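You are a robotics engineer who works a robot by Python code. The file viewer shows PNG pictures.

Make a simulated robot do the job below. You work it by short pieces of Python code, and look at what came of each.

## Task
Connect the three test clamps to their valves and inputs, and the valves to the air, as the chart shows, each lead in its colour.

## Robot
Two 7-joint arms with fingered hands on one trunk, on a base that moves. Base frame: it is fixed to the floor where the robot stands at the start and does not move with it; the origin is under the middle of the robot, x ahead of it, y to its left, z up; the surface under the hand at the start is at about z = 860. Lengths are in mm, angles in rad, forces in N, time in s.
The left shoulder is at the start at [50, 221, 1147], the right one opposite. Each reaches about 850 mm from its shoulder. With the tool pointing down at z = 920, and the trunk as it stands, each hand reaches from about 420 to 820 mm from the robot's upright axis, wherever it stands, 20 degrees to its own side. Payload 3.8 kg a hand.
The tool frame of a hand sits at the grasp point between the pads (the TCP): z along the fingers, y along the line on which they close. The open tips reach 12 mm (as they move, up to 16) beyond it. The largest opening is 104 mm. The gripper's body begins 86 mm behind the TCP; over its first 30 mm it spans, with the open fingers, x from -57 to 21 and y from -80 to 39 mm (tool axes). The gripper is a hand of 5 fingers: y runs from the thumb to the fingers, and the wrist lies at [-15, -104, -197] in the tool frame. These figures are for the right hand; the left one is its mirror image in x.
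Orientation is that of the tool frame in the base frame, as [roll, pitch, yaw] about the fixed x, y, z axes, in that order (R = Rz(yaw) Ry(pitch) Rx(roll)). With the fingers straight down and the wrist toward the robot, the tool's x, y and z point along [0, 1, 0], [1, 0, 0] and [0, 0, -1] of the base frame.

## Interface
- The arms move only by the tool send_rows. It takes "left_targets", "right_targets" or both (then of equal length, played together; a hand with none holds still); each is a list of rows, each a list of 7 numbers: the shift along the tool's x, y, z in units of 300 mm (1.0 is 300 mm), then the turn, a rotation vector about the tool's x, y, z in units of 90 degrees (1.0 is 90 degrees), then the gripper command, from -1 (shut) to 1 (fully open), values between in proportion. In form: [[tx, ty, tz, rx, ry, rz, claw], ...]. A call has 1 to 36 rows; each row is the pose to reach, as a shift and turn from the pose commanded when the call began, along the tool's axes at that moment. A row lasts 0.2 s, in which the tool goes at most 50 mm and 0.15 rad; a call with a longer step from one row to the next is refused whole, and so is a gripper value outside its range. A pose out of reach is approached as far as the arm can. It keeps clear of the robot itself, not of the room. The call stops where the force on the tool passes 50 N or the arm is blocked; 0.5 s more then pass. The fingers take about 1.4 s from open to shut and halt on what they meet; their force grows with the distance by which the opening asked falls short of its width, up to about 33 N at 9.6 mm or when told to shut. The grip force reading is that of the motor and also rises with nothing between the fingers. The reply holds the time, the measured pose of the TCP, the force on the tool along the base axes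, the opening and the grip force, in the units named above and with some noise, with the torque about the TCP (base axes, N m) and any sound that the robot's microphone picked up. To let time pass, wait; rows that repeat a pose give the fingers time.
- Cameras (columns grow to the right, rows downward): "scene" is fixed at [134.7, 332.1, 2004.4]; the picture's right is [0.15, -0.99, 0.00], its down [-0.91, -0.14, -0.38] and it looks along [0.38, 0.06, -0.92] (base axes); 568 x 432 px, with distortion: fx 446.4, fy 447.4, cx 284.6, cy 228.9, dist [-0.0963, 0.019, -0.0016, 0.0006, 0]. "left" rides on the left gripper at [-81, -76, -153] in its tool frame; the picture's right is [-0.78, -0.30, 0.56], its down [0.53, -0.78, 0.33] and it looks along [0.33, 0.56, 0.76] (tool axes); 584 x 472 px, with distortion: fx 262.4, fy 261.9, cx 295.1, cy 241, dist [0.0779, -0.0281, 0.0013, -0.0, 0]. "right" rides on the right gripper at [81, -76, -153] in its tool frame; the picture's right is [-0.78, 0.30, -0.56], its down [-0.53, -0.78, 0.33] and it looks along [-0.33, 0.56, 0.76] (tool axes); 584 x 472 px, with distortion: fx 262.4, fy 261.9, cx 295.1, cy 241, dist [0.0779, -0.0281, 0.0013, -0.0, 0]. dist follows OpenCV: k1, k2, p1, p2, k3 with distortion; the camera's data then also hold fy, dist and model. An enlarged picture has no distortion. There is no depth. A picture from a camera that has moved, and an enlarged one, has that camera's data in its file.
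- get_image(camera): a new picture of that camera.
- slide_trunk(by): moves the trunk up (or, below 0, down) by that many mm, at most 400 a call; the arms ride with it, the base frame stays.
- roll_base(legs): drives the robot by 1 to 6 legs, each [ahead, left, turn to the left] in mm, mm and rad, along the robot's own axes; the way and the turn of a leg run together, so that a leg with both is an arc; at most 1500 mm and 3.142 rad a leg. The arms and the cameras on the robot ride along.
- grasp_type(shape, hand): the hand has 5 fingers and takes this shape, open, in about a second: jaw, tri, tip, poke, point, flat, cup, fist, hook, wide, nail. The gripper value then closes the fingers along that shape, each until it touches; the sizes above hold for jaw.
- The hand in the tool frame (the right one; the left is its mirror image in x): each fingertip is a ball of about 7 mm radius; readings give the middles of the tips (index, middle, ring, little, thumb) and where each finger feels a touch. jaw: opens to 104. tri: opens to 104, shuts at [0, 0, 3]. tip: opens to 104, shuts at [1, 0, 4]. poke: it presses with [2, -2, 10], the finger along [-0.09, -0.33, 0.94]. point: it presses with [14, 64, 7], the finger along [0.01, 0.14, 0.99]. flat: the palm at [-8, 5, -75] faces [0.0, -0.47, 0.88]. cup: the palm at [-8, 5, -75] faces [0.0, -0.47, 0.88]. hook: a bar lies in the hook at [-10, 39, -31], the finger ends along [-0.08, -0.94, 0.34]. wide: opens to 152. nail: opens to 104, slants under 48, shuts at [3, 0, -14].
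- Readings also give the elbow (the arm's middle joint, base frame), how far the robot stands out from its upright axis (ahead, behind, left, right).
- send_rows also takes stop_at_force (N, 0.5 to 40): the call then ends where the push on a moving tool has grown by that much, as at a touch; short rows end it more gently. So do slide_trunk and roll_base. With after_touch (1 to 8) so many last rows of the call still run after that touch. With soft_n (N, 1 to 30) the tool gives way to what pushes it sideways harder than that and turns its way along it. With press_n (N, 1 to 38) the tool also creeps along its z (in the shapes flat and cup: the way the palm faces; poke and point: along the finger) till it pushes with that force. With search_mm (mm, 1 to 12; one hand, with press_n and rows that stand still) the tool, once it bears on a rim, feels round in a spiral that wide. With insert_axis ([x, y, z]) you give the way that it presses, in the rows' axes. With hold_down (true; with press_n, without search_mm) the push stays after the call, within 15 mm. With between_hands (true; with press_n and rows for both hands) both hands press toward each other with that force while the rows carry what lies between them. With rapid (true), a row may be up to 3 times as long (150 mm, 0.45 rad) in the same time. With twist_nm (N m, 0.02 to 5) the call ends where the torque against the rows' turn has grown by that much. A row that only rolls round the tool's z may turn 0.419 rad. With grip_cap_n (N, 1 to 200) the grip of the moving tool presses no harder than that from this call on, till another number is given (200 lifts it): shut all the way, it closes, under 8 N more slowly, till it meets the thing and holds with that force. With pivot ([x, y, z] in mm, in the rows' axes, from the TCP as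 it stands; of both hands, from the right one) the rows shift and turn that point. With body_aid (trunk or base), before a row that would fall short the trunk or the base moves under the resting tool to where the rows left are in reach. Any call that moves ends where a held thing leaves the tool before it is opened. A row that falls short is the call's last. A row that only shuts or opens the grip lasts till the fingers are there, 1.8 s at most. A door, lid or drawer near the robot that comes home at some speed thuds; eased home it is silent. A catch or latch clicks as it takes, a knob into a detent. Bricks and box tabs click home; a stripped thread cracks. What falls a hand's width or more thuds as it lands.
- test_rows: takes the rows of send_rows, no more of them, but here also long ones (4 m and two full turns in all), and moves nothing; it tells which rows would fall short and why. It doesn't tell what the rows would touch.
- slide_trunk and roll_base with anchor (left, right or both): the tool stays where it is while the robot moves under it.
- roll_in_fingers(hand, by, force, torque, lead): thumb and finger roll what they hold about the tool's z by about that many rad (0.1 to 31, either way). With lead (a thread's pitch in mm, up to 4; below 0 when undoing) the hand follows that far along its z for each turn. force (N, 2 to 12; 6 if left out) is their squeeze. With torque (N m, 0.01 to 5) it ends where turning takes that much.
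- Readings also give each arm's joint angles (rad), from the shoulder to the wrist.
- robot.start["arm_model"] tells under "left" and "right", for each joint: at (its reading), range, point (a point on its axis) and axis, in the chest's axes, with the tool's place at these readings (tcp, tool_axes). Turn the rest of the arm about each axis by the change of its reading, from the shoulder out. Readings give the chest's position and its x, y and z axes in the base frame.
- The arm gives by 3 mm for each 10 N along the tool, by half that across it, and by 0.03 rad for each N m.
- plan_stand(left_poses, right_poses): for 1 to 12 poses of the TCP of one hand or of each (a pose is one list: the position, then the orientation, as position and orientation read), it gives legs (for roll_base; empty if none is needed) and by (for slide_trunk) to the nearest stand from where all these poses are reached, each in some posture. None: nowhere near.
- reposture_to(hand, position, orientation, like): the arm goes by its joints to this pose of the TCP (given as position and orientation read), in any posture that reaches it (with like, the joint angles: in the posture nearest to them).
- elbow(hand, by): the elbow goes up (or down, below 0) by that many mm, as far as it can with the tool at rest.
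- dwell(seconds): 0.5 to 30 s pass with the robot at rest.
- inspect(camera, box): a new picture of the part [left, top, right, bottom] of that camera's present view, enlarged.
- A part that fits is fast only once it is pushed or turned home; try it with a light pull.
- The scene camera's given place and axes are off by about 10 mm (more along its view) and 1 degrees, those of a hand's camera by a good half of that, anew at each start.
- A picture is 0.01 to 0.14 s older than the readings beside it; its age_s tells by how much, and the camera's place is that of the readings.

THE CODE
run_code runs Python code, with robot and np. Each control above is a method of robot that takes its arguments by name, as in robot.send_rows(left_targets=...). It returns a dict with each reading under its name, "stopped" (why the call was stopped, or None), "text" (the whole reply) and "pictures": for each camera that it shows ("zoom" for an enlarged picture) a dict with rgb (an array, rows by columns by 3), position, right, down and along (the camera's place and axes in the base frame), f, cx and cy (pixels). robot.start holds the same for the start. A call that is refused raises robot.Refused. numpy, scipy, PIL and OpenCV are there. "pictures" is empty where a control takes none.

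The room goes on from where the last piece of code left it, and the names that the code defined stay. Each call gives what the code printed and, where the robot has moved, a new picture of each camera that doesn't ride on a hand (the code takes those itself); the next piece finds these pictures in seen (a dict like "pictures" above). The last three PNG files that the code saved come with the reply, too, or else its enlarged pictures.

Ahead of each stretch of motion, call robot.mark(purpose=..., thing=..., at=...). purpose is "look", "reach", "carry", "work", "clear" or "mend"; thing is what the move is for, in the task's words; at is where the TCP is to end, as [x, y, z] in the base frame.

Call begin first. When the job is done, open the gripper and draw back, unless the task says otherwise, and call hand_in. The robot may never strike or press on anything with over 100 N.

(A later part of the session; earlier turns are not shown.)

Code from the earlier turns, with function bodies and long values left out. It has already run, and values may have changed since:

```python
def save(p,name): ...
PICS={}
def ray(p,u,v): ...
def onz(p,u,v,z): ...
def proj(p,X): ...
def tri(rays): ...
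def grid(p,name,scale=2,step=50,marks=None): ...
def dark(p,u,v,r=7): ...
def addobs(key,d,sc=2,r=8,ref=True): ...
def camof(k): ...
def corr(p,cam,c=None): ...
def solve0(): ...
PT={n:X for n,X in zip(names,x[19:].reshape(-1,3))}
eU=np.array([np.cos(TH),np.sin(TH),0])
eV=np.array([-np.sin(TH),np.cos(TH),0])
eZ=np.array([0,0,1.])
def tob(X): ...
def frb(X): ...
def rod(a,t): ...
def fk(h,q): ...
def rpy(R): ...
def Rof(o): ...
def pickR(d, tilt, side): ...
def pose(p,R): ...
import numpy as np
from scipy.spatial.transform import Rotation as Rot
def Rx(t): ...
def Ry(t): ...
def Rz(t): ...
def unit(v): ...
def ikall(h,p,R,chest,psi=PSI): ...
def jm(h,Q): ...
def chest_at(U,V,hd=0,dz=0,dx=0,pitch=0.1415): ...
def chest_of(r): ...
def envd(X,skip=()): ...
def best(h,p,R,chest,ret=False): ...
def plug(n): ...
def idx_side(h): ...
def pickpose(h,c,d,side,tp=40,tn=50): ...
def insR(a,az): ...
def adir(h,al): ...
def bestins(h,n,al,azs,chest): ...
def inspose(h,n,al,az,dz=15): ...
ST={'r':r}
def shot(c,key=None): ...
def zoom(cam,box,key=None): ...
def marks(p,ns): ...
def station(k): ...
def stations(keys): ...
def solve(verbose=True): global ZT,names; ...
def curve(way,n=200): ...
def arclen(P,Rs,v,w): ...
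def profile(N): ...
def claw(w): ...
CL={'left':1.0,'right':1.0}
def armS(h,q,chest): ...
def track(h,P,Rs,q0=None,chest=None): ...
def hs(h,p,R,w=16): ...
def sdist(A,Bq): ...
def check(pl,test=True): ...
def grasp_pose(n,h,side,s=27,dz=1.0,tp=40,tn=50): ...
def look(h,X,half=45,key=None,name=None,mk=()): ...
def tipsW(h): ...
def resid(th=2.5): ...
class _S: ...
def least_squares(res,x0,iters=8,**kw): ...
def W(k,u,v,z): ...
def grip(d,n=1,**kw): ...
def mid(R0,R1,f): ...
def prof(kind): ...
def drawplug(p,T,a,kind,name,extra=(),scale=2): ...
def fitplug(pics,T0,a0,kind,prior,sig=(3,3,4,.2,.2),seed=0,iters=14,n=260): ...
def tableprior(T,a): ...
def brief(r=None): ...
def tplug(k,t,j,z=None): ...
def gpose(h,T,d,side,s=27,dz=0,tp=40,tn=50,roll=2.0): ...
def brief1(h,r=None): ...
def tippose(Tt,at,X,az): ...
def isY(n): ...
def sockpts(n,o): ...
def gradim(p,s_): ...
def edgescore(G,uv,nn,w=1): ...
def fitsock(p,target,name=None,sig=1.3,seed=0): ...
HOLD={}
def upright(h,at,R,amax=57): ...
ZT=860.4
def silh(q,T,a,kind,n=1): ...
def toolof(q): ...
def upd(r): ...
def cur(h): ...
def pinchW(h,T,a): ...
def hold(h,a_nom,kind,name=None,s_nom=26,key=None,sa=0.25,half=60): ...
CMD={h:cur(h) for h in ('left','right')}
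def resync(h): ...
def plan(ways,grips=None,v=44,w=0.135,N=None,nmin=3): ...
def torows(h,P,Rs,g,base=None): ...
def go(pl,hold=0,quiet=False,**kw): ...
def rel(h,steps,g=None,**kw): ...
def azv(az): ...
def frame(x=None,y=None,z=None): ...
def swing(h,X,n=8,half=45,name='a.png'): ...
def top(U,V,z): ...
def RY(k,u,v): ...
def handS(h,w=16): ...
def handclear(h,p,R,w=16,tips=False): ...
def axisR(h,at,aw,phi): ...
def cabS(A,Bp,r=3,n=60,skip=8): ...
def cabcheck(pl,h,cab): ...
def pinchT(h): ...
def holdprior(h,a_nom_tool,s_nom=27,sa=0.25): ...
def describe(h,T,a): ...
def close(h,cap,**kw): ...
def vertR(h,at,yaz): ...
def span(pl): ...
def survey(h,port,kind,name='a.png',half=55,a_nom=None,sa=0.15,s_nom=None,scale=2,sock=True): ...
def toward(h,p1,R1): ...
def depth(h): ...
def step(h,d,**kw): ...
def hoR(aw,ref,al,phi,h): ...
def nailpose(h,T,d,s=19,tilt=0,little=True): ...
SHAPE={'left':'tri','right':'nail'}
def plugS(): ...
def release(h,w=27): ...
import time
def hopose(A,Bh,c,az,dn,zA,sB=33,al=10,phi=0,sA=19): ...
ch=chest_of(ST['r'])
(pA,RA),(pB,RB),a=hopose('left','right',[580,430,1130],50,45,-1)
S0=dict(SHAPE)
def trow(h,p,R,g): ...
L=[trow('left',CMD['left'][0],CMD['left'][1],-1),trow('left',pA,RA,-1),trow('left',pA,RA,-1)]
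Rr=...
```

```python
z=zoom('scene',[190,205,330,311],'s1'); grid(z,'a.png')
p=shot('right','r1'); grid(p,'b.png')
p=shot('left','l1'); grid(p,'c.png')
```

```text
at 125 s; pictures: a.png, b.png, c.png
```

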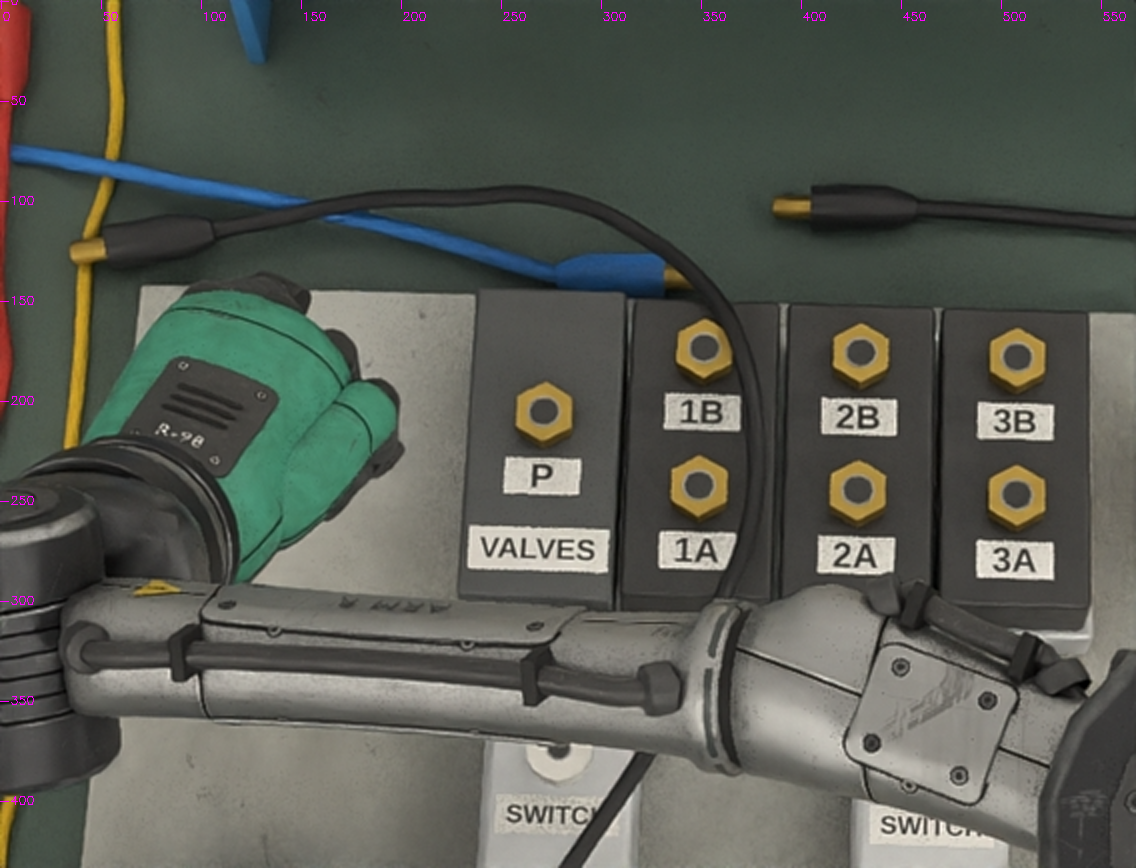

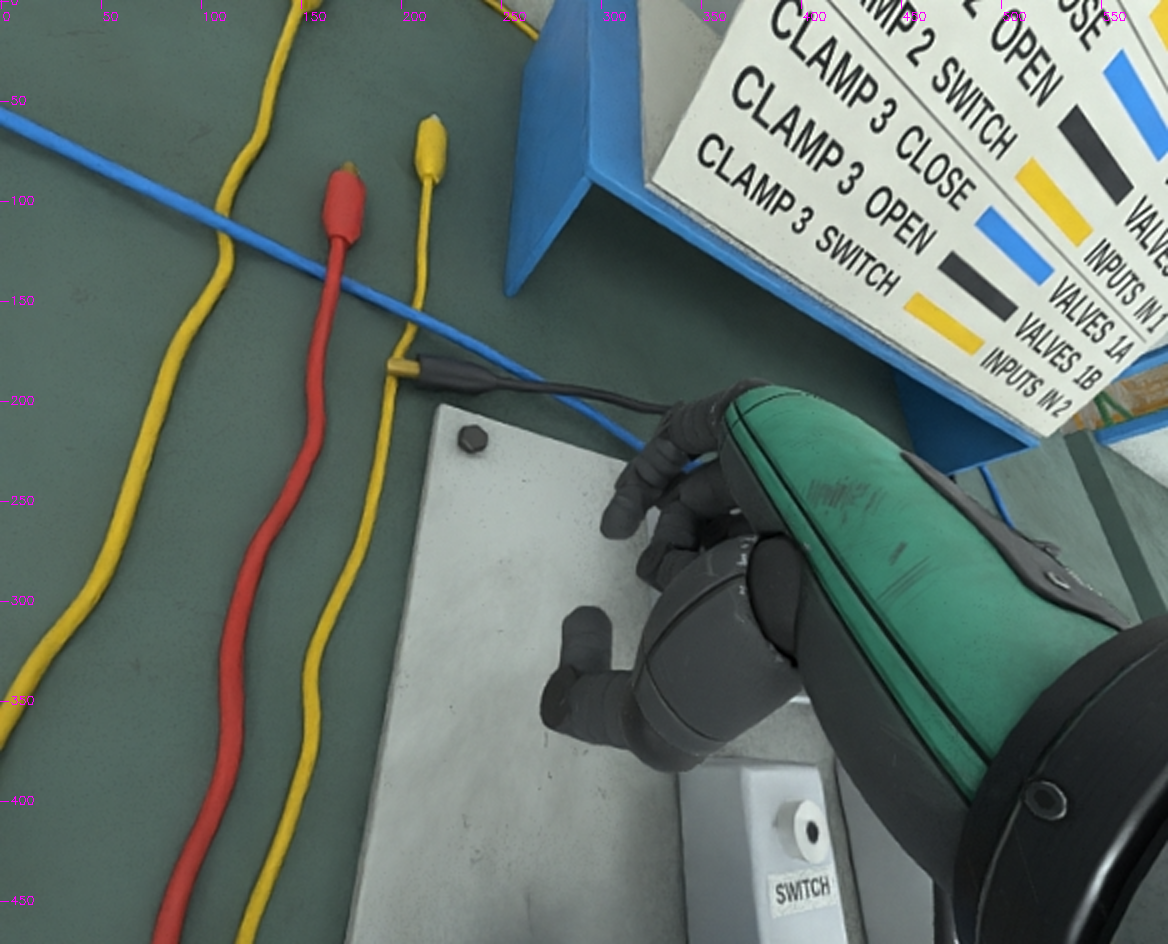

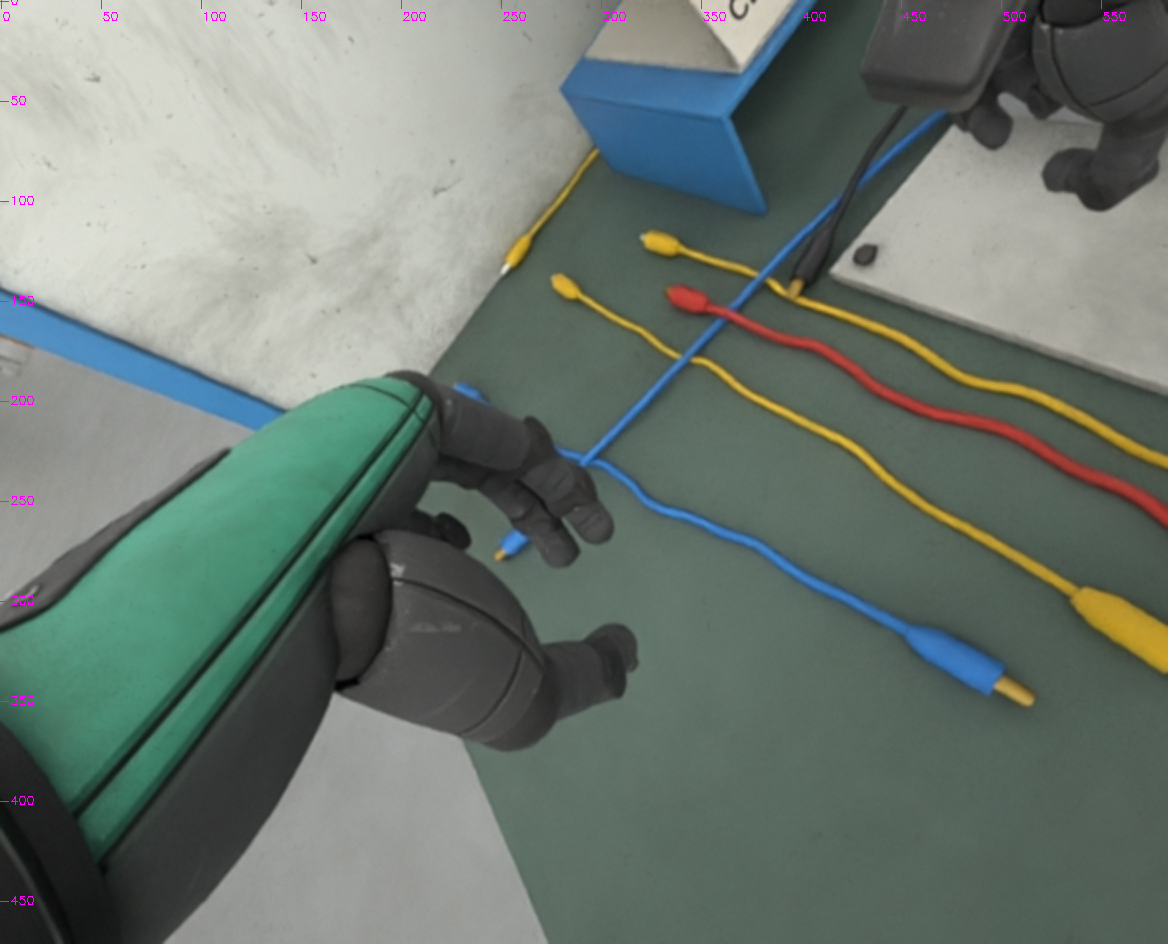

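```python
T0,e=tri([RY('s1',70,253),RY('r1',388,367)]); J0,e2=tri([RY('s1',215,229),RY('r1',497,383)]); print(tob(T0),tob(J0),e,e2,np.linalg.norm(T0-J0))
zr=look('right',(T0+J0)/2,50,'r2')
T,a,sc,sd=fitplug([zr,PICS['s1']],T0,unit(T0-J0),'K',lambda T,a:[(T[2]-a[2]*25-ZT-8)/2.0,a[2]/0.2]); print(tob(T),tob(a*100),sc,np.degrees(np.arctan2(*tob(a)[[1,0]])))
drawplug(zr,T,a,'K','a.png')
SHAPE['left']='nail'
d=unit(a*[1,1,0])
for tilt in (0,10,20):
    p,R=nailpose('left',T,d,19,tilt); print(tilt,tob(p),best('left',p,R,ch),handclear('left',p,R,26))
SHAPE['left']='tri'
```

```text
[616.9 552.2 867.5] [625.2 503.1 872.3] [1.3787116415788734, 1.3787116415785714] [1.2122285630969263, 1.212228563096959] 50.03373183190054
[614.8 552.3 869.5] [-20.7  97.8  -1.4] 63.19975886612451 101.94018503255181
0 [618.2 535.8 853.6] 0.368873026057325 (-6.2, 'plate', [-2.0, -20.0, -15.0])
10 [617.7 538.3 854.2] 0.24032261356142387 (-6.2, 'plate', [-2.0, -20.0, -15.0])
20 [617.2 540.7 855.2] 0.08284527026288396 (-6.2, 'plate', [-2.0, -20.0, -15.0])
at 125 s; pictures: a.png
```

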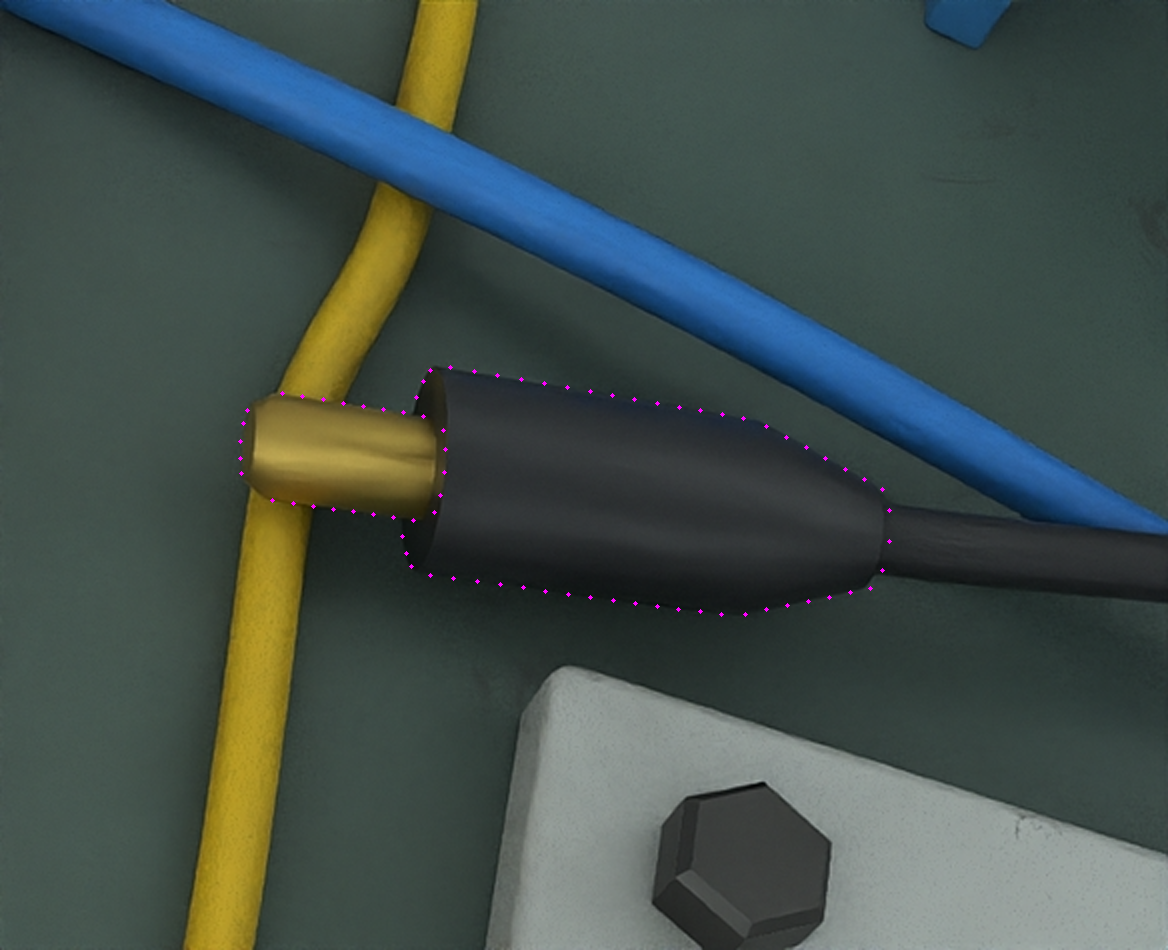

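```python
for nm,(u,v),z in [('corner',(568,668),868.4),('far edge',(800,737),868.4),('far edge',(1160,850),868.4),('left edge',(535,710),868.4),('left edge',(505,940),868.4),('bolt',(750,850),872),('blue',(420,180),866),('blue',(700,310),864),('blue',(1000,470),864),('yel',(390,240),863),('yel',(315,370),863),('yel',(275,580),863),('yel',(235,900),863)]:
    X_=W('r2',u,v,z); e=X_-T; print(nm,tob(X_),'s %.1f side %.1f'%(-e@d,e@np.cross(d,eZ)))
```

```text
corner [604.9 526.1 868.4] s 23.6 side -15.1
far edge [605.2 506.8 868.4] s 42.6 side -18.7
far edge [605.3 473.5 868.4] s 75.2 side -25.5
left edge [600.3 528.1 868.4] s 20.6 side -19.2
left edge [580.3 527.8 868.4] s 16.8 side -38.8
bolt [591.6 511.1 872. ] s 35.5 side -31.2
blue [647.1 543.  866. ] s 15.7 side 29.7
blue [646.5 518.2 864. ] s 39.9 side 24.0
blue [641.7 489.3 864. ] s 67.2 side 13.3
yel [642.6 543.9 863. ] s 13.9 side 25.5
yel [627.8 547.7 863. ] s 7.2 side 11.8
yel [607.9 547.6 863. ] s 3.1 side -7.7
yel [580.5 546.1 863. ] s -1.0 side -34.8
at 125 s; pictures: none, as the robot has not moved
```

```python
import itertools
ch=chest_of(ST['r']); anc=PT['C1O']+[0,0,37]; res=[]
t0=time.time()
for U,V,z,az,dn in itertools.product((480,540,600,660),(370,430,490,550),(1080,1140,1200,1260),(10,30,50,70),(15,30,45)):
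    (pA,RA),(pB,RB),a_=hopose('left','right',[U,V,z],az,dn,-1); J=frb([U,V,z])-a_*31; L=np.linalg.norm(J-anc)
    if not 300<L<385: continue
    sa=best('left',pA,RA,ch)
    if sa<0.2: continue
    sb=best('right',pB,RB,ch); res.append((round(min(sa,sb),2),round(sa,2),round(sb,2),U,V,z,az,dn,round(L),np.round(RB.T@unit(anc-J),1).tolist()))
res.sort(reverse=True); print(time.time()-t0)
for r_ in res[:25]: print(r_)
SHAPE['right']='tri'; at=adir('right',10)
for yaz in range(-140,61,20):
    R=vertR('right',at,yaz); p=PT['2B']-R@(np.array([0,0,3.])+at*33); print(yaz,round(best('right',p,R,ch),2),handclear('right',p-[0,0,13],R,16))
SHAPE['right']='nail'
```

```text
0.9537889957427979
(np.float64(0.69), np.float64(0.69), np.float64(0.71), 660, 550, 1080, 50, 45, 338, [-0.9, -0.3, -0.1])
(np.float64(0.68), np.float64(0.72), np.float64(0.68), 660, 550, 1140, 50, 30, 361, [-0.9, -0.3, -0.3])
(np.float64(0.66), np.float64(0.69), np.float64(0.66), 660, 550, 1140, 50, 45, 368, [-1.0, -0.3, 0.0])
(np.float64(0.63), np.float64(0.65), np.float64(0.63), 660, 550, 1140, 70, 15, 359, [-0.8, -0.6, -0.4])
(np.float64(0.63), np.float64(0.65), np.float64(0.63), 660, 550, 1080, 50, 30, 331, [-0.9, -0.3, -0.4])
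(np.float64(0.63), np.float64(0.63), np.float64(0.7), 600, 550, 1200, 70, 45, 371, [-0.9, -0.4, 0.3])
(np.float64(0.62), np.float64(0.62), np.float64(0.65), 600, 550, 1140, 70, 45, 330, [-0.9, -0.4, 0.1])
(np.float64(0.6), np.float64(0.69), np.float64(0.6), 600, 550, 1140, 50, 45, 328, [-1.0, -0.2, 0.1])
(np.float64(0.6), np.float64(0.6), np.float64(0.74), 660, 550, 1140, 70, 30, 365, [-0.8, -0.5, -0.1])
(np.float64(0.59), np.float64(0.71), np.float64(0.59), 600, 550, 1200, 70, 30, 363, [-0.9, -0.4, 0.0])
(np.float64(0.59), np.float64(0.59), np.float64(0.61), 660, 550, 1080, 70, 15, 331, [-0.7, -0.6, -0.5])
(np.float64(0.58), np.float64(0.58), np.float64(0.69), 660, 490, 1200, 50, 30, 378, [-0.9, -0.4, -0.0])
(np.float64(0.57), np.float64(0.58), np.float64(0.57), 660, 490, 1140, 30, 30, 337, [-1.0, -0.1, -0.2])
(np.float64(0.57), np.float64(0.57), np.float64(0.69), 660, 550, 1080, 70, 30, 336, [-0.8, -0.6, -0.3])
(np.float64(0.56), np.float64(0.62), np.float64(0.56), 600, 490, 1140, 50, 45, 304, [-0.9, -0.3, 0.2])
(np.float64(0.56), np.float64(0.56), np.float64(0.6), 660, 490, 1140, 50, 30, 339, [-0.9, -0.4, -0.2])
(np.float64(0.55), np.float64(0.74), np.float64(0.55), 600, 550, 1200, 50, 30, 361, [-1.0, -0.1, -0.1])
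(np.float64(0.55), np.float64(0.73), np.float64(0.55), 660, 550, 1140, 30, 30, 359, [-1.0, 0.0, -0.3])
(np.float64(0.55), np.float64(0.56), np.float64(0.55), 540, 550, 1200, 70, 45, 340, [-0.9, -0.3, 0.3])
(np.float64(0.55), np.float64(0.55), np.float64(0.67), 660, 490, 1140, 50, 45, 347, [-0.9, -0.4, 0.1])
(np.float64(0.54), np.float64(0.73), np.float64(0.54), 660, 550, 1140, 50, 15, 354, [-0.8, -0.3, -0.5])
(np.float64(0.54), np.float64(0.65), np.float64(0.54), 660, 550, 1080, 30, 30, 330, [-0.9, 0.0, -0.4])
(np.float64(0.54), np.float64(0.61), np.float64(0.54), 660, 490, 1200, 30, 30, 375, [-1.0, -0.1, -0.1])
(np.float64(0.54), np.float64(0.56), np.float64(0.54), 660, 490, 1200, 30, 15, 368, [-0.9, -0.1, -0.4])
(np.float64(0.54), np.float64(0.54), np.float64(0.86), 660, 550, 1140, 70, 45, 371, [-0.8, -0.5, 0.1])
-140 0.17 (18.5, 'valves', [8.5, 15.0, 3.0])
-120 0.1 (18.5, 'valves', [8.5, 15.0, 3.0])
-100 0.17 (18.5, 'valves', [8.5, 15.0, 3.0])
-80 0.25 (18.5, 'valves', [8.5, 15.0, 3.0])
-60 0.31 (18.5, 'valves', [8.5, 15.0, 3.0])
-40 0.37 (18.5, 'valves', [8.5, 15.0, 3.0])
-20 0.52 (18.5, 'valves', [8.5, 15.0, 3.0])
0 0.47 (18.5, 'valves', [8.5, 15.0, 3.0])
20 0.48 (18.5, 'valves', [8.5, 15.0, 3.0])
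40 0.55 (18.5, 'valves', [8.5, 15.0, 3.0])
60 0.68 (18.5, 'valves', [8.5, 15.0, 3.0])
at 125 s; pictures: none, as the robot has not moved
```

```python
Tp,dp=T.copy(),d.copy()
HO=hopose('left','right',[620,550,1150],50,40,-1); (pA,RA),(pB,RB),aH=HO
# pick pose: y toward az 2, rolled 8 deg so the thumb is higher
yv=azv(2)*np.cos(np.radians(8))-eZ*np.sin(np.radians(8)); zv=unit(np.cross(azv(92),yv)); zv*=-np.sign(zv[2]); Rk=frame(y=yv,z=zv)
ck=Tp-dp*18.5; ck[2]=ZT+9.8; pk=ck-Rk@[-2.2,0,-14.6]; print(tob(pk),tob(Rk[:,0]*100),best('left',pk,Rk,ch))
robot.mark(purpose='reach',thing='black lead, second plug',at=pk.tolist())
upd(robot.grasp_type(shape='nail',hand='left')); SHAPE['left']='nail'; CL['left']=1.0; resync('left')
pS=pB-aH*110
pl=plan({'left':[(pk+[0,0,110]+eV*50,mid(CMD['left'][1],Rk,0.8)),(pk+[0,0,32],Rk)],'right':[(CMD['right'][0]+[0,0,120]-eV*25-eU*10,mid(CMD['right'][1],RB,0.15)),(pS,RB)]},{'left':claw(24)})
check(pl)
```

```text
[616.5 536.3 855.7] [-3.5 99.9 -0. ] 0.35034345716428344
left N 11 clear 10 (29.7, 'plate', [-2.0, -19.000000000000004, -15.0]) track (0.27, 0.35, 78) [1.49, -0.05, -1.38, 0.98, 0.89, -1.28, 0.9]
right N 11 clear 0 (57.6, 'valves', [-29.0, 26.0, -44.0]) track (0.13, 0.36, 105) [2.51, 0.91, -1.78, 1.99, 1.33, -1.46, 2.17]
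arm-arm 3 16
every row is in reach
left fingertips at the last pose, as now bent (base frame): [[604.0, 615.0, 879.0], [550.0, 615.0, 932.0], [545.0, 631.0, 945.0], [544.0, 642.0, 952.0], [491.0, 597.0, 895.0]]
right fingertips at the last pose, as now bent (base frame): [[510.0, 519.0, 1246.0], [473.0, 508.0, 1264.0], [461.0, 494.0, 1260.0], [453.0, 485.0, 1258.0], [475.0, 541.0, 1246.0]]
at 126 s; pictures: scene
```

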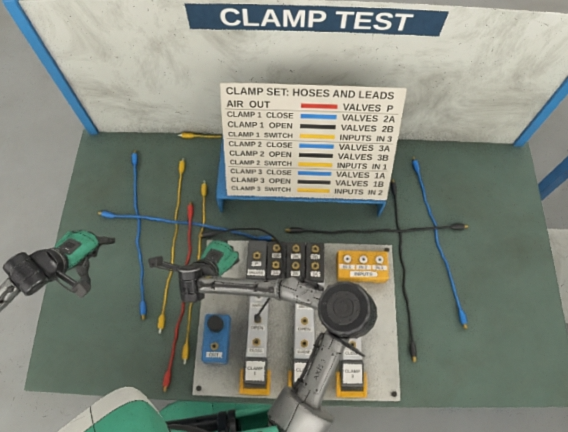

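```python
pl=plan({'left':[(frb([560,690,1000]),mid(CMD['left'][1],Rk,0.4)),(pk+[0,0,85]+eV*30,Rk),(pk+[0,0,32],Rk)],'right':[(CMD['right'][0]+[0,0,110]-eV*75-eU*10,mid(CMD['right'][1],RB,0.1)),(pS,RB)]},{'left':claw(24)})
check(pl)
N=len(pl['left'][0]); dmin=min(sdist(hs('left',pl['left'][0][i],pl['left'][1][i].as_matrix(),80),hs('right',pl['right'][0][i],pl['right'][1][i].as_matrix(),26)) for i in range(N)); print(dmin)
if dmin>35:
    go(pl); z=look('left',Tp-dp*18+[0,0,12],60,'l2')
    T,a,sc,sd=fitplug([z],Tp,dp,'K',lambda T,a:[(T[2]-a[2]*25-ZT-8.5)/1.0,a[2]/0.1]); print(tob(T),tob(a*100),sc)
    tw=np.array(ST['r']['left_fingertips'])[[0,4]]@Rk.T+pk; print(tob(tw[0]),tob(tw[1]))
    drawplug(z,T,a,'K','a.png',list(tw)+[frb([605.2,528.2,868.4]),frb([580,528,868.4])])
```

```text
left N 12 clear 11 (29.7, 'plate', [-2.0, -19.000000000000004, -15.0]) track (0.26, 0.35, 78) [1.49, -0.05, -1.38, 0.98, 0.89, -1.28, 0.9]
right N 12 clear 0 (53.0, 'valves', [-29.0, 26.0, -44.0]) track (0.22, 0.3, 99) [2.36, 0.93, -1.61, 1.99, 1.26, -1.54, 2.15]
arm-arm 7 66
every row is in reach
left fingertips at the last pose, as now bent (base frame): [[604.0, 615.0, 879.0], [550.0, 615.0, 932.0], [545.0, 631.0, 945.0], [544.0, 642.0, 952.0], [491.0, 597.0, 895.0]]
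right fingertips at the last pose, as now bent (base frame): [[510.0, 519.0, 1246.0], [473.0, 508.0, 1264.0], [461.0, 494.0, 1260.0], [453.0, 485.0, 1258.0], [475.0, 541.0, 1246.0]]
66.14010603525968
["left joints allow a turn about the tool's z of: [1.047, -0.698]", "right joints allow a turn about the tool's z of: [1.745, -4.538]"]
err [-0.3  1.1 -0.7] 0.006 t 128.6 None [] left [616.8 534.8 887.7] F [0.0, 0.8, 1.0] w 23.7 g 0.0 tips [-4.0, 18.6, -13.8] [-1.3, -20.5, -14.9] touch []
err [-1.2  2.3 -1.5] 0.004 t 128.6 None [] right [ 559.8  473.3 1234. ] F [-0.3, -0.5, -0.6] w 26.6 g 0.1 tips [2.8, 20.9, -14.2] [2.1, -20.7, -14.7] touch []
[619.9 553.4 865.4] [-15.2  98.2 -11.6] 38.05872364009498
[636.9 533.  866.8] [598.3 534.4 873.4]
at 129 s; pictures: scene, a.png
```

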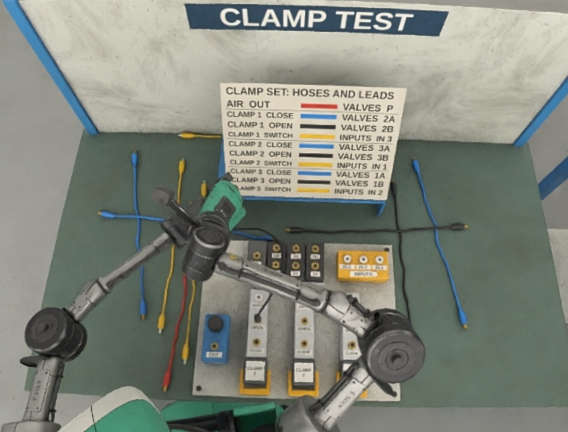

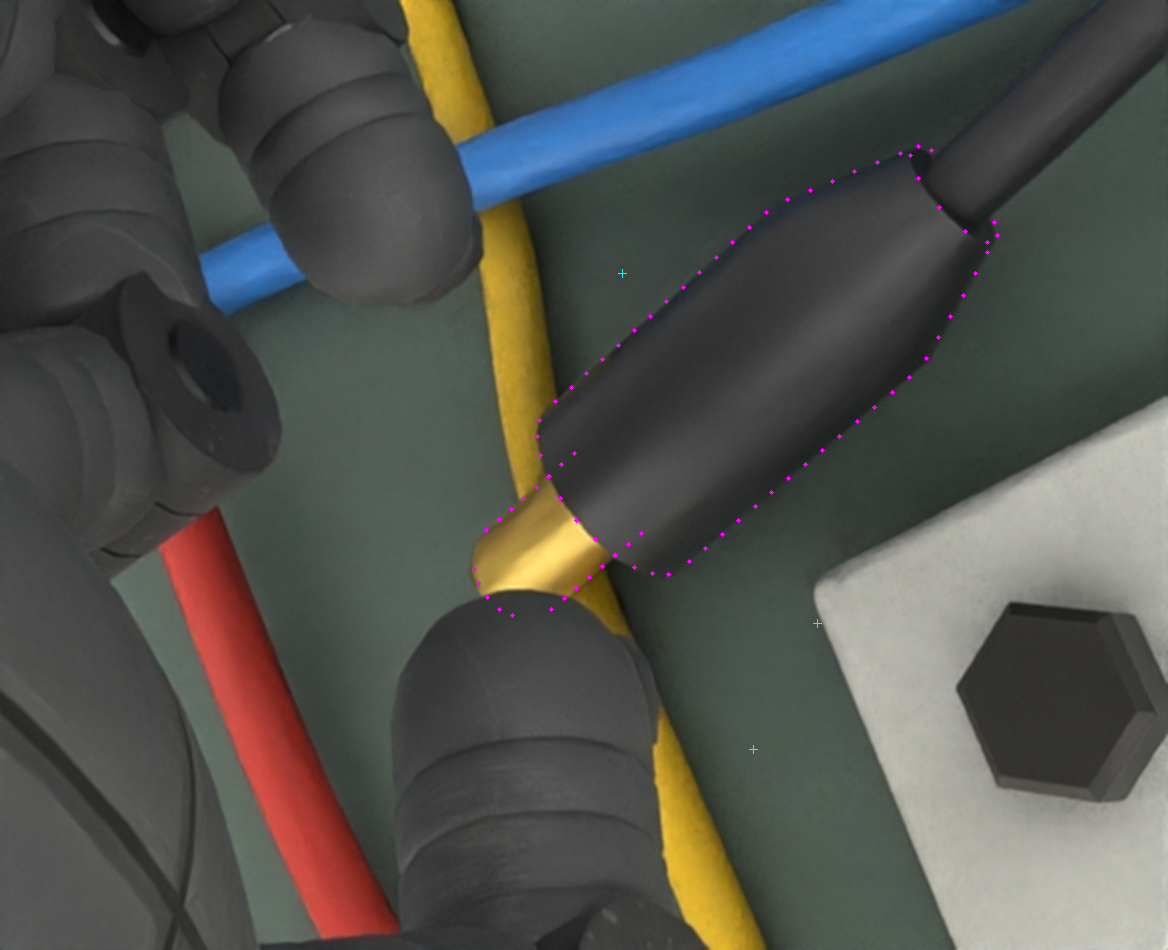

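```python
cn=W('l2',812,585,868.4); ed=W('l2',950,940,868.4); print(tob(cn),tob(ed))
T,a,sc,sd=fitplug([PICS['l2']],T,a,'K',lambda T,a:[(T[2]-a[2]*25-ZT-8.8)/0.5,(a[2]+0.02)/0.03]); print(tob(T),tob(a*100),sc)
d=unit(a*[1,1,0]); ck=T-d*18.5; ck[2]=ZT+9.8
m=np.mean(pinchT('left'),0); pk=ck-Rk@m
tw=np.array(ST['r']['left_fingertips'])[[0,4]]@Rk.T+pk; print(tob(ck),tob(tw[0]),tob(tw[1]))
def descend(h,p,R,n=None):
    p1,R1=toward(h,p,R); pl=plan({h:[(p1,R1)]},v=16); return go(pl)
def pinchup(h,cap=12):
    r=upd(robot.send_rows(**{h+'_targets':[[0,0,0,0,0,0,CL[h]]]*3},press_n=3)); brief1(h)
    r=close(h,cap,press_n=3); resync(h)
gap=tob(tw[1])[1]-tob(cn)[1]; print('gap',gap)
if gap<5.5: pk=pk+eV*(5.5-gap)
descend('left',pk+[0,0,2.5],Rk)
r=upd(robot.send_rows(left_targets=[[0,0,0,0,0,0,CL['left']]]*3,press_n=3)); brief1('left'); print([tob(x) for x in tipsW('left')[[0,4]]])
z=look('left',ck,60,'l3','a.png')
```

```text
[607.8 527.4 868.4] [581.9 528.  868.4]
[618.8 553.2 867.9] [-18.4  98.2  -4.2] 35.127235659781796
[622.2 535.  870.2] [641.6 534.3 866.9] [602.9 535.7 873.5]
gap 8.244183988781288
["left joints allow a turn about the tool's z of: [1.047, -0.524]"]
err [-0.9  2.  -4. ] 0.012 t 130.1 None [] left [622.7 536.  860.8] F [-1.3, 0.2, 3.8] w 23.8 g 0.2 tips [-2.5, 18.6, -14.8] [-1.3, -20.5, -14.9] touch []
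t 131.2 None [] left [622.9 535.5 862.4] F [-2.0, -0.2, 3.5] w 23.4 g 0.0 tips [-1.9, 19.7, -13.9] [-1.3, -20.5, -14.9] touch []
[array([643. , 535. , 873.4]), array([603.3, 534.1, 879.7])]
at 131 s; pictures: scene, a.png
```

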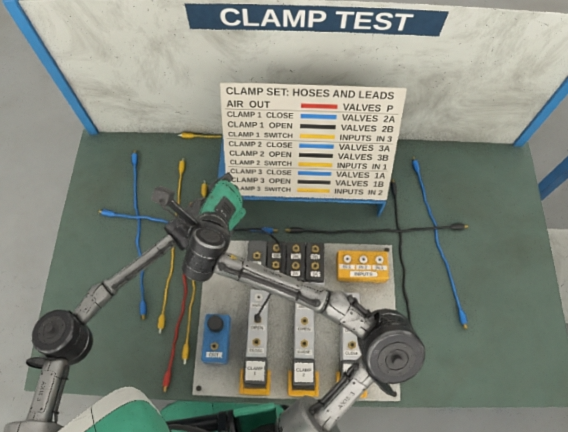

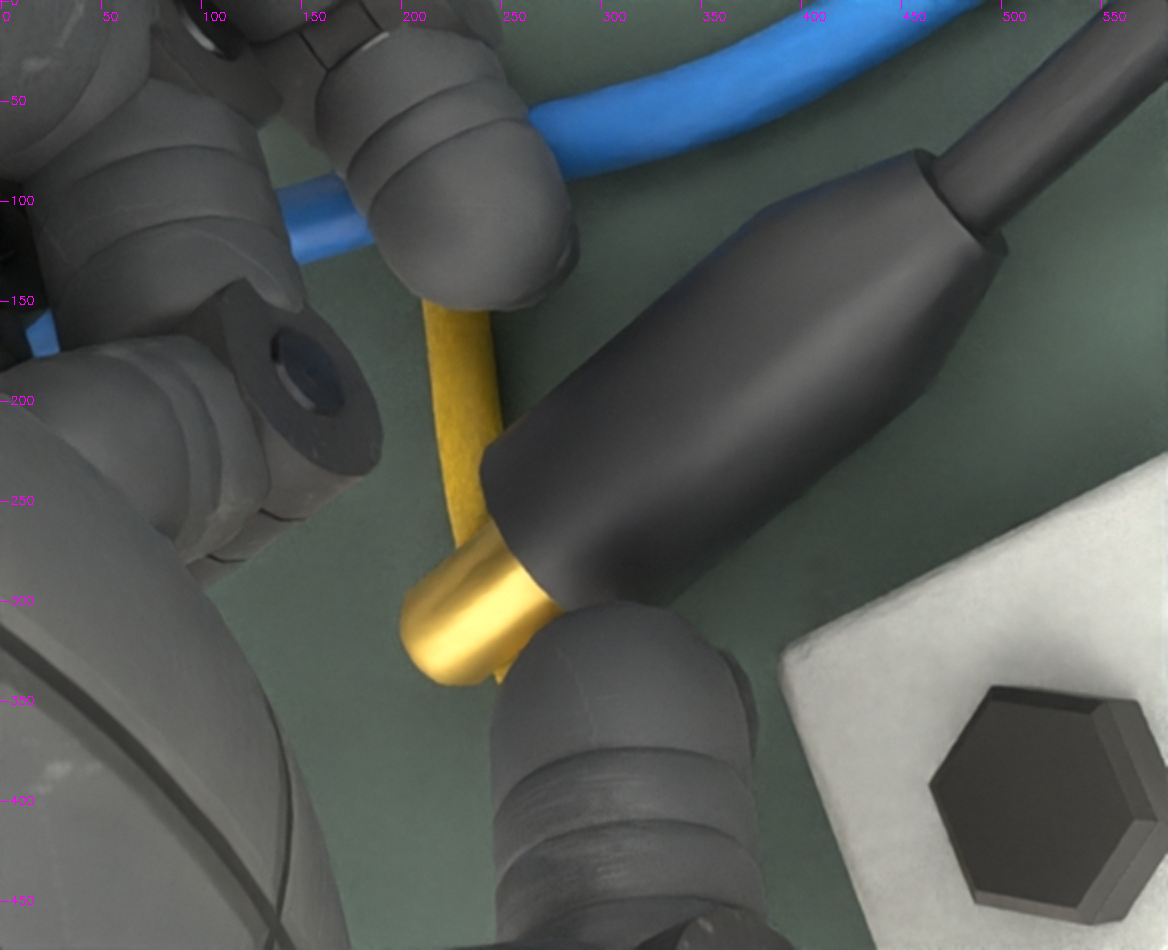

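```python
resync('left')
r=rel('left',[[0,0,2],[0,0,3]-eU*1.5,[0,0,2]-eU*2.2-eV*0.3,[0,0,-2]-eU*2.2-eV*0.5],g=claw(18))
r=upd(robot.send_rows(left_targets=[[0,0,0,0,0,0,CL['left']]]*4,press_n=3)); brief1('left'); print([tob(x) for x in tipsW('left')[[0,4]]])
z=look('left',ck,60,'l3','a.png')
```

```text
["left joints allow a turn about the tool's z of: [1.047, -0.524]"]
err [ 0.5 -1.5 -0.7] 0.002 t 132.6 None [] left [620.1 536.1 860.7] F [-2.5, 0.6, 4.5] w 19.4 g 0.0 tips [-2.8, 16.6, -13.3] [-1.4, -18.5, -15.1] touch []
   moved [-2.7  1.  -1.3]
t 133.8 None [] left [620.3 536.  861.4] F [-1.3, -0.3, 4.5] w 19.4 g 0.1 tips [-2.0, 17.8, -12.9] [-2.1, -17.3, -14.9] touch []
[array([639.6, 535.4, 871.7]), array([605.1, 533.9, 878.4])]
at 134 s; pictures: scene, a.png
```

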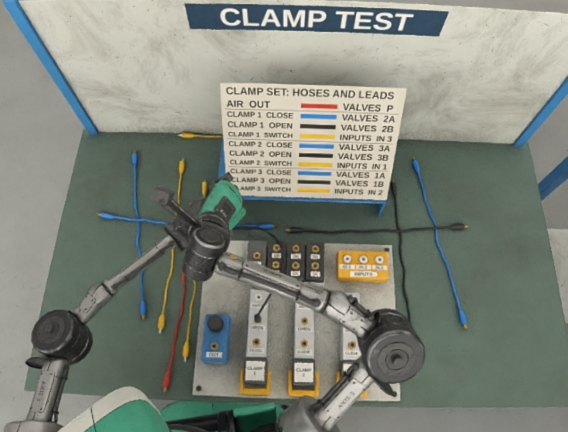

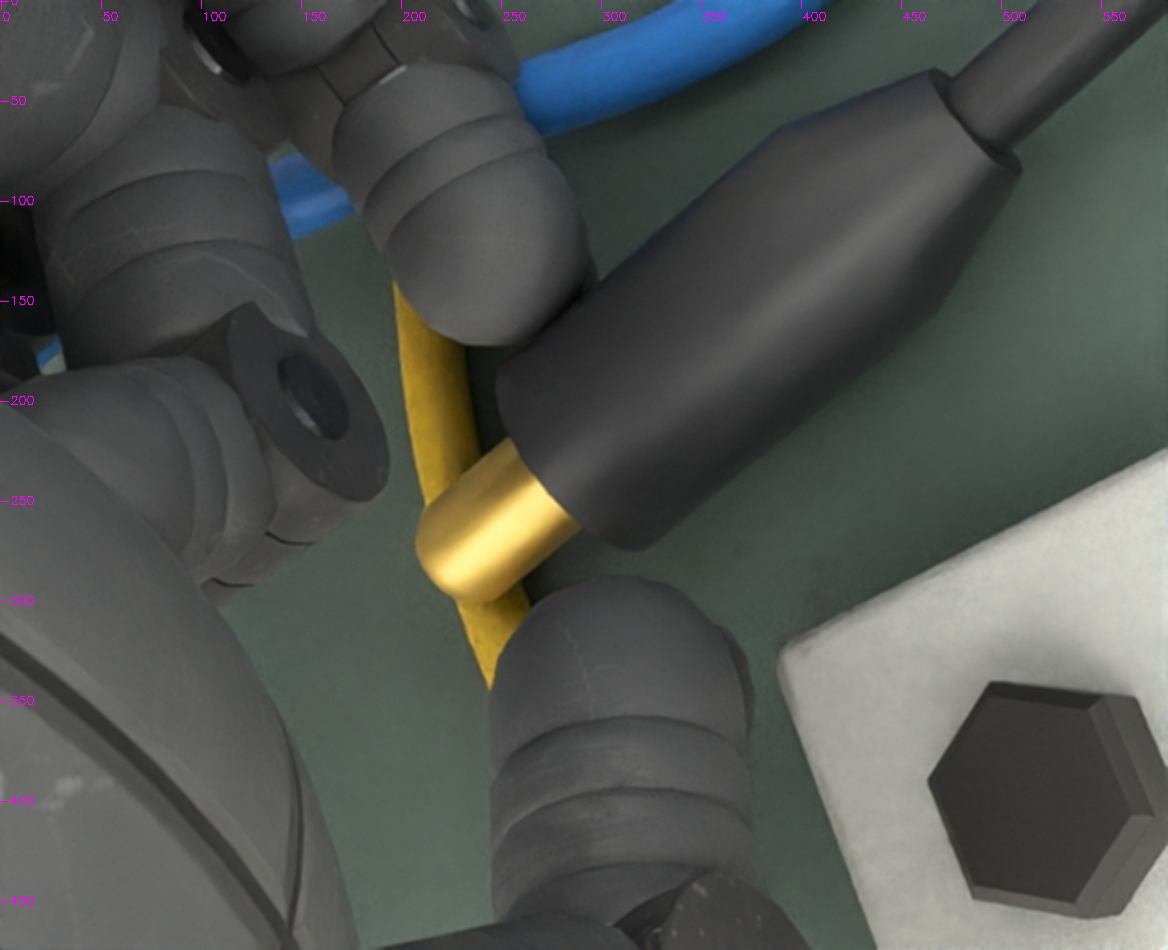

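```python
T,a,sc,sd=fitplug([PICS['l3']],T+eU*4,a,'K',lambda T,a:[(T[2]-a[2]*25-ZT-8.5)/0.5,(a[2]+0.01)/0.03]); print(tob(T),tob(a*100),sc)
drawplug(PICS['l3'],T,a,'K','a.png',list(tipsW('left')[[0,4]]))
d=unit(a*[1,1,0])
for x in tipsW('left')[[0,4]]: print('s %.1f side %.1f'%((T-x)@d,(x-T)@np.cross(d,eZ)))
print(tob(W('l3',782,650,868.4)))
```

```text
[623.1 549.2 867.8] [-16.3  98.6  -3.3] 41.189664887681126
s 16.3 side 14.0
s 12.1 side -20.2
[607.  526.9 868.4]
at 134 s; pictures: a.png
```

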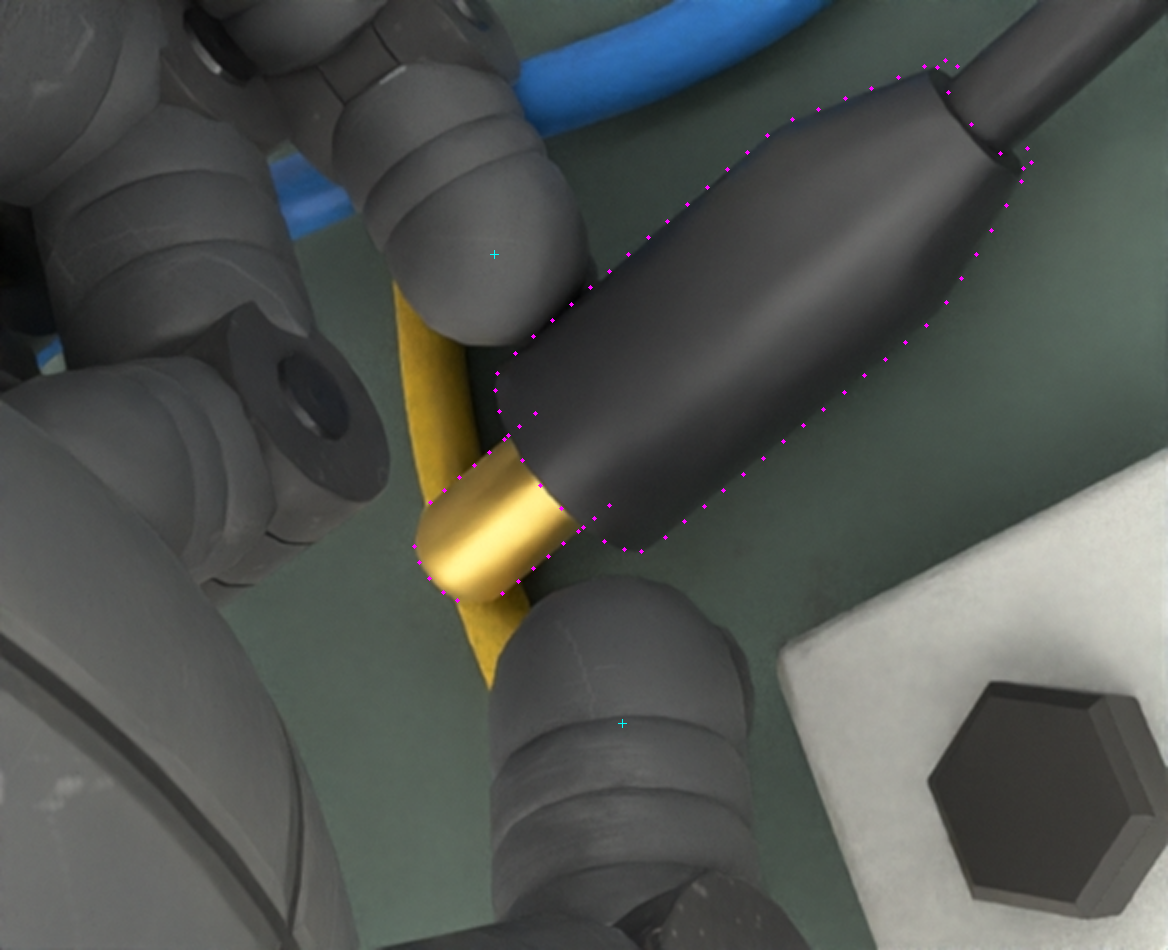

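```python
resync('left')
yv=azv(9)*np.cos(np.radians(1.5))-eZ*np.sin(np.radians(1.5)); zv=unit(np.cross(azv(99),yv)); zv*=-np.sign(zv[2]); Rk2=frame(y=yv,z=zv)
ck=T-d*19.5+np.cross(d,eZ)*2.5; ck[2]=ZT+11.5; m=np.array([-2.1,0,-14.0]); pk2=ck-Rk2@m
p0,R0=CMD['left']; c0=p0+R0@m
Rs=[R0,mid(R0,Rk2,0.2),mid(R0,Rk2,0.6),Rk2]; cs=[c0+(ck-c0)*[.6,.4,0]+[0,0,0.7],c0+(ck-c0)*[1,.9,0.1],c0+(ck-c0)*[1,1,0.5],ck]
pl={'left':(np.array([c-R_@m for c,R_ in zip(cs,Rs)]),Rot.from_matrix(Rs),np.full(4,claw(15.5)))}
go(pl)
r=upd(robot.send_rows(left_targets=[[0,0,0,0,0,0,CL['left']]]*3,press_n=3)); brief1('left'); print([tob(x) for x in tipsW('left')[[0,4]]])
z=look('left',ck,60,'l3')
T,a,sc,sd=fitplug([PICS['l3']],T+eU*2,a,'K',lambda T,a:[(T[2]-a[2]*25-ZT-8.5)/0.5,(a[2]+0.01)/0.03]); print(tob(T),tob(a*100),sc)
drawplug(PICS['l3'],T,a,'K','a.png',list(tipsW('left')[[0,4]]))
d=unit(a*[1,1,0])
for x in tipsW('left')[[0,4]]: print('s %.1f side %.1f'%((T-x)@d,(x-T)@np.cross(d,eZ)))
```

```text
["left joints allow a turn about the tool's z of: [1.222, -0.524]"]
err [ 0.1  2.3 -2.4] 0.008 t 135.4 None [] left [628.9 530.7 859.9] F [-0.3, 0.7, 6.8] w 15.2 g 0.1 tips [-3.3, 14.2, -12.6] [-2.1, -14.8, -15.6] touch [[-1.7, -22.1, -10.7]]
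t 136.5 None [] left [629.5 532.1 860.3] F [0.1, 0.8, 5.2] w 16.4 g 0.1 tips [-2.7, 15.8, -14.0] [-3.3, -14.8, -14.8] touch [[-2.6, -21.6, -9.8]]
[array([643.8, 533.4, 874.3]), array([613.7, 528.1, 876. ])]
[625.8 548.7 867.9] [-15.   98.8  -2.9] 34.82480582712782
s 17.8 side 15.4
s 18.6 side -15.1
at 137 s; pictures: scene, a.png
```

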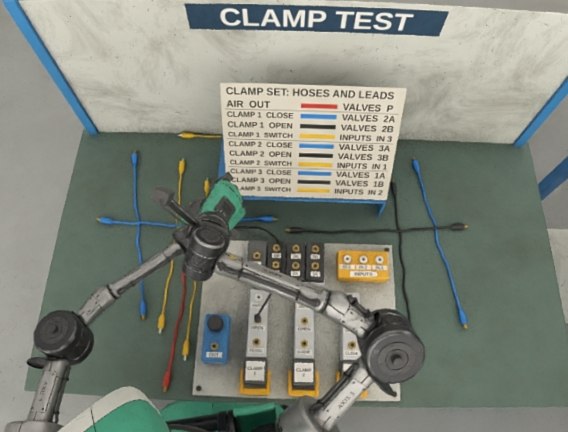

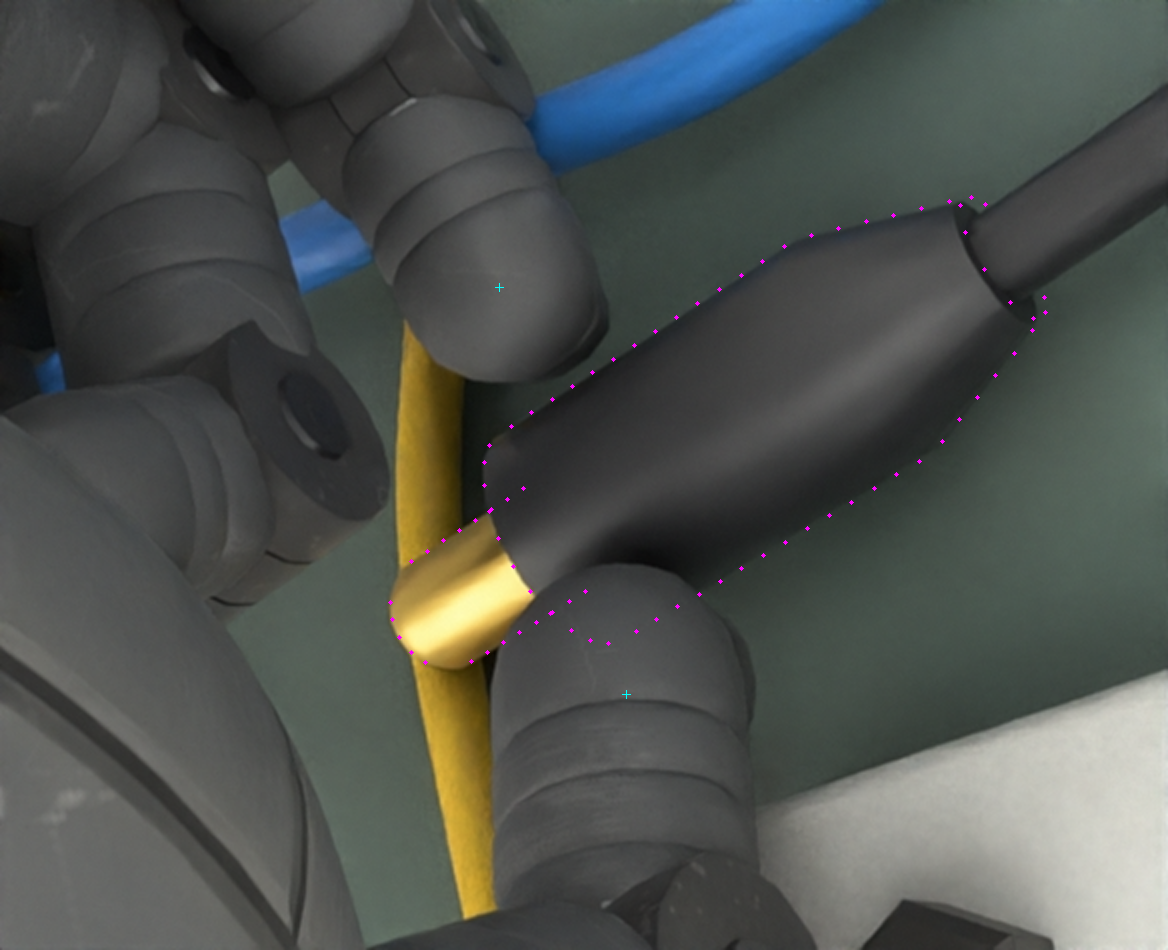

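```python
resync('left'); p0,R0=CMD['left']; piv=p0+R0@[-2.6,-21.6,-9.8]
Q=Rot.from_rotvec(np.cross(eZ,azv(9))*np.radians(4.5)).as_matrix(); print((Q@azv(9))[2])
Rs=[mid(R0,Q@R0,0.5),Q@R0,Q@R0]
pl={'left':(np.array([piv-R_@[-2.6,-21.6,-9.8] for R_ in Rs]),Rot.from_matrix(Rs),np.full(3,CL['left']))}
go(pl,press_n=3); print([tob(x) for x in tipsW('left')[[0,4]]])
close('left',12,press_n=3); resync('left')
robot.mark(purpose='carry',thing='black lead, second plug',at=pA.tolist())
r=rel('left',[[0,0,6],[0,0,14],[0,0,22]])
hold('left',np.array([1.,0,0]),'K','a.png',s_nom=18)
```

```text
-0.07845909572784494
["left joints allow a turn about the tool's z of: [1.047, -0.349]"]
err [-0.3  1.  -2.3] 0.008 t 137.6 None [] left [629.5 533.3 860.9] F [1.8, 0.3, 2.9] w 16.9 g 0.1 tips [-3.0, 14.7, -14.1] [-3.4, -16.0, -13.3] touch []
[array([643.1, 531.9, 873.9]), array([613. , 526.8, 876.3])]
t 138.7 None [] left [629.2 532.3 860.4] F [0.5, 1.0, 2.8] w 11.5 g 12.0 tips [-3.9, 11.5, -14.5] [-2.5, -14.2, -14.4] touch [[0.0, 7.8, -8.2], [0.0, -7.5, -7.7]]
["left joints allow a turn about the tool's z of: [1.222, -0.524]"]
err [1.3 0.7 1.1] 0.004 t 140.0 None [] left [627.8 533.7 881.9] F [0.2, 0.3, -0.5] w 10.4 g 11.9 tips [-3.5, 12.0, -13.4] [-2.5, -14.2, -14.4] touch [[1.4, 7.2, -8.0], [0.7, -9.3, -7.0]]
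   moved [-1.3 -0.7 20.9]
score 32 left tip(tool) [14.7 -1.  -8.3] alpha -89.5 ay -1.2 s 17.8 off [-0.   0.4  5.4] tip(bench) [624.4 546.  891.1] tilt 89.8
at 140 s; pictures: scene, a.png
```

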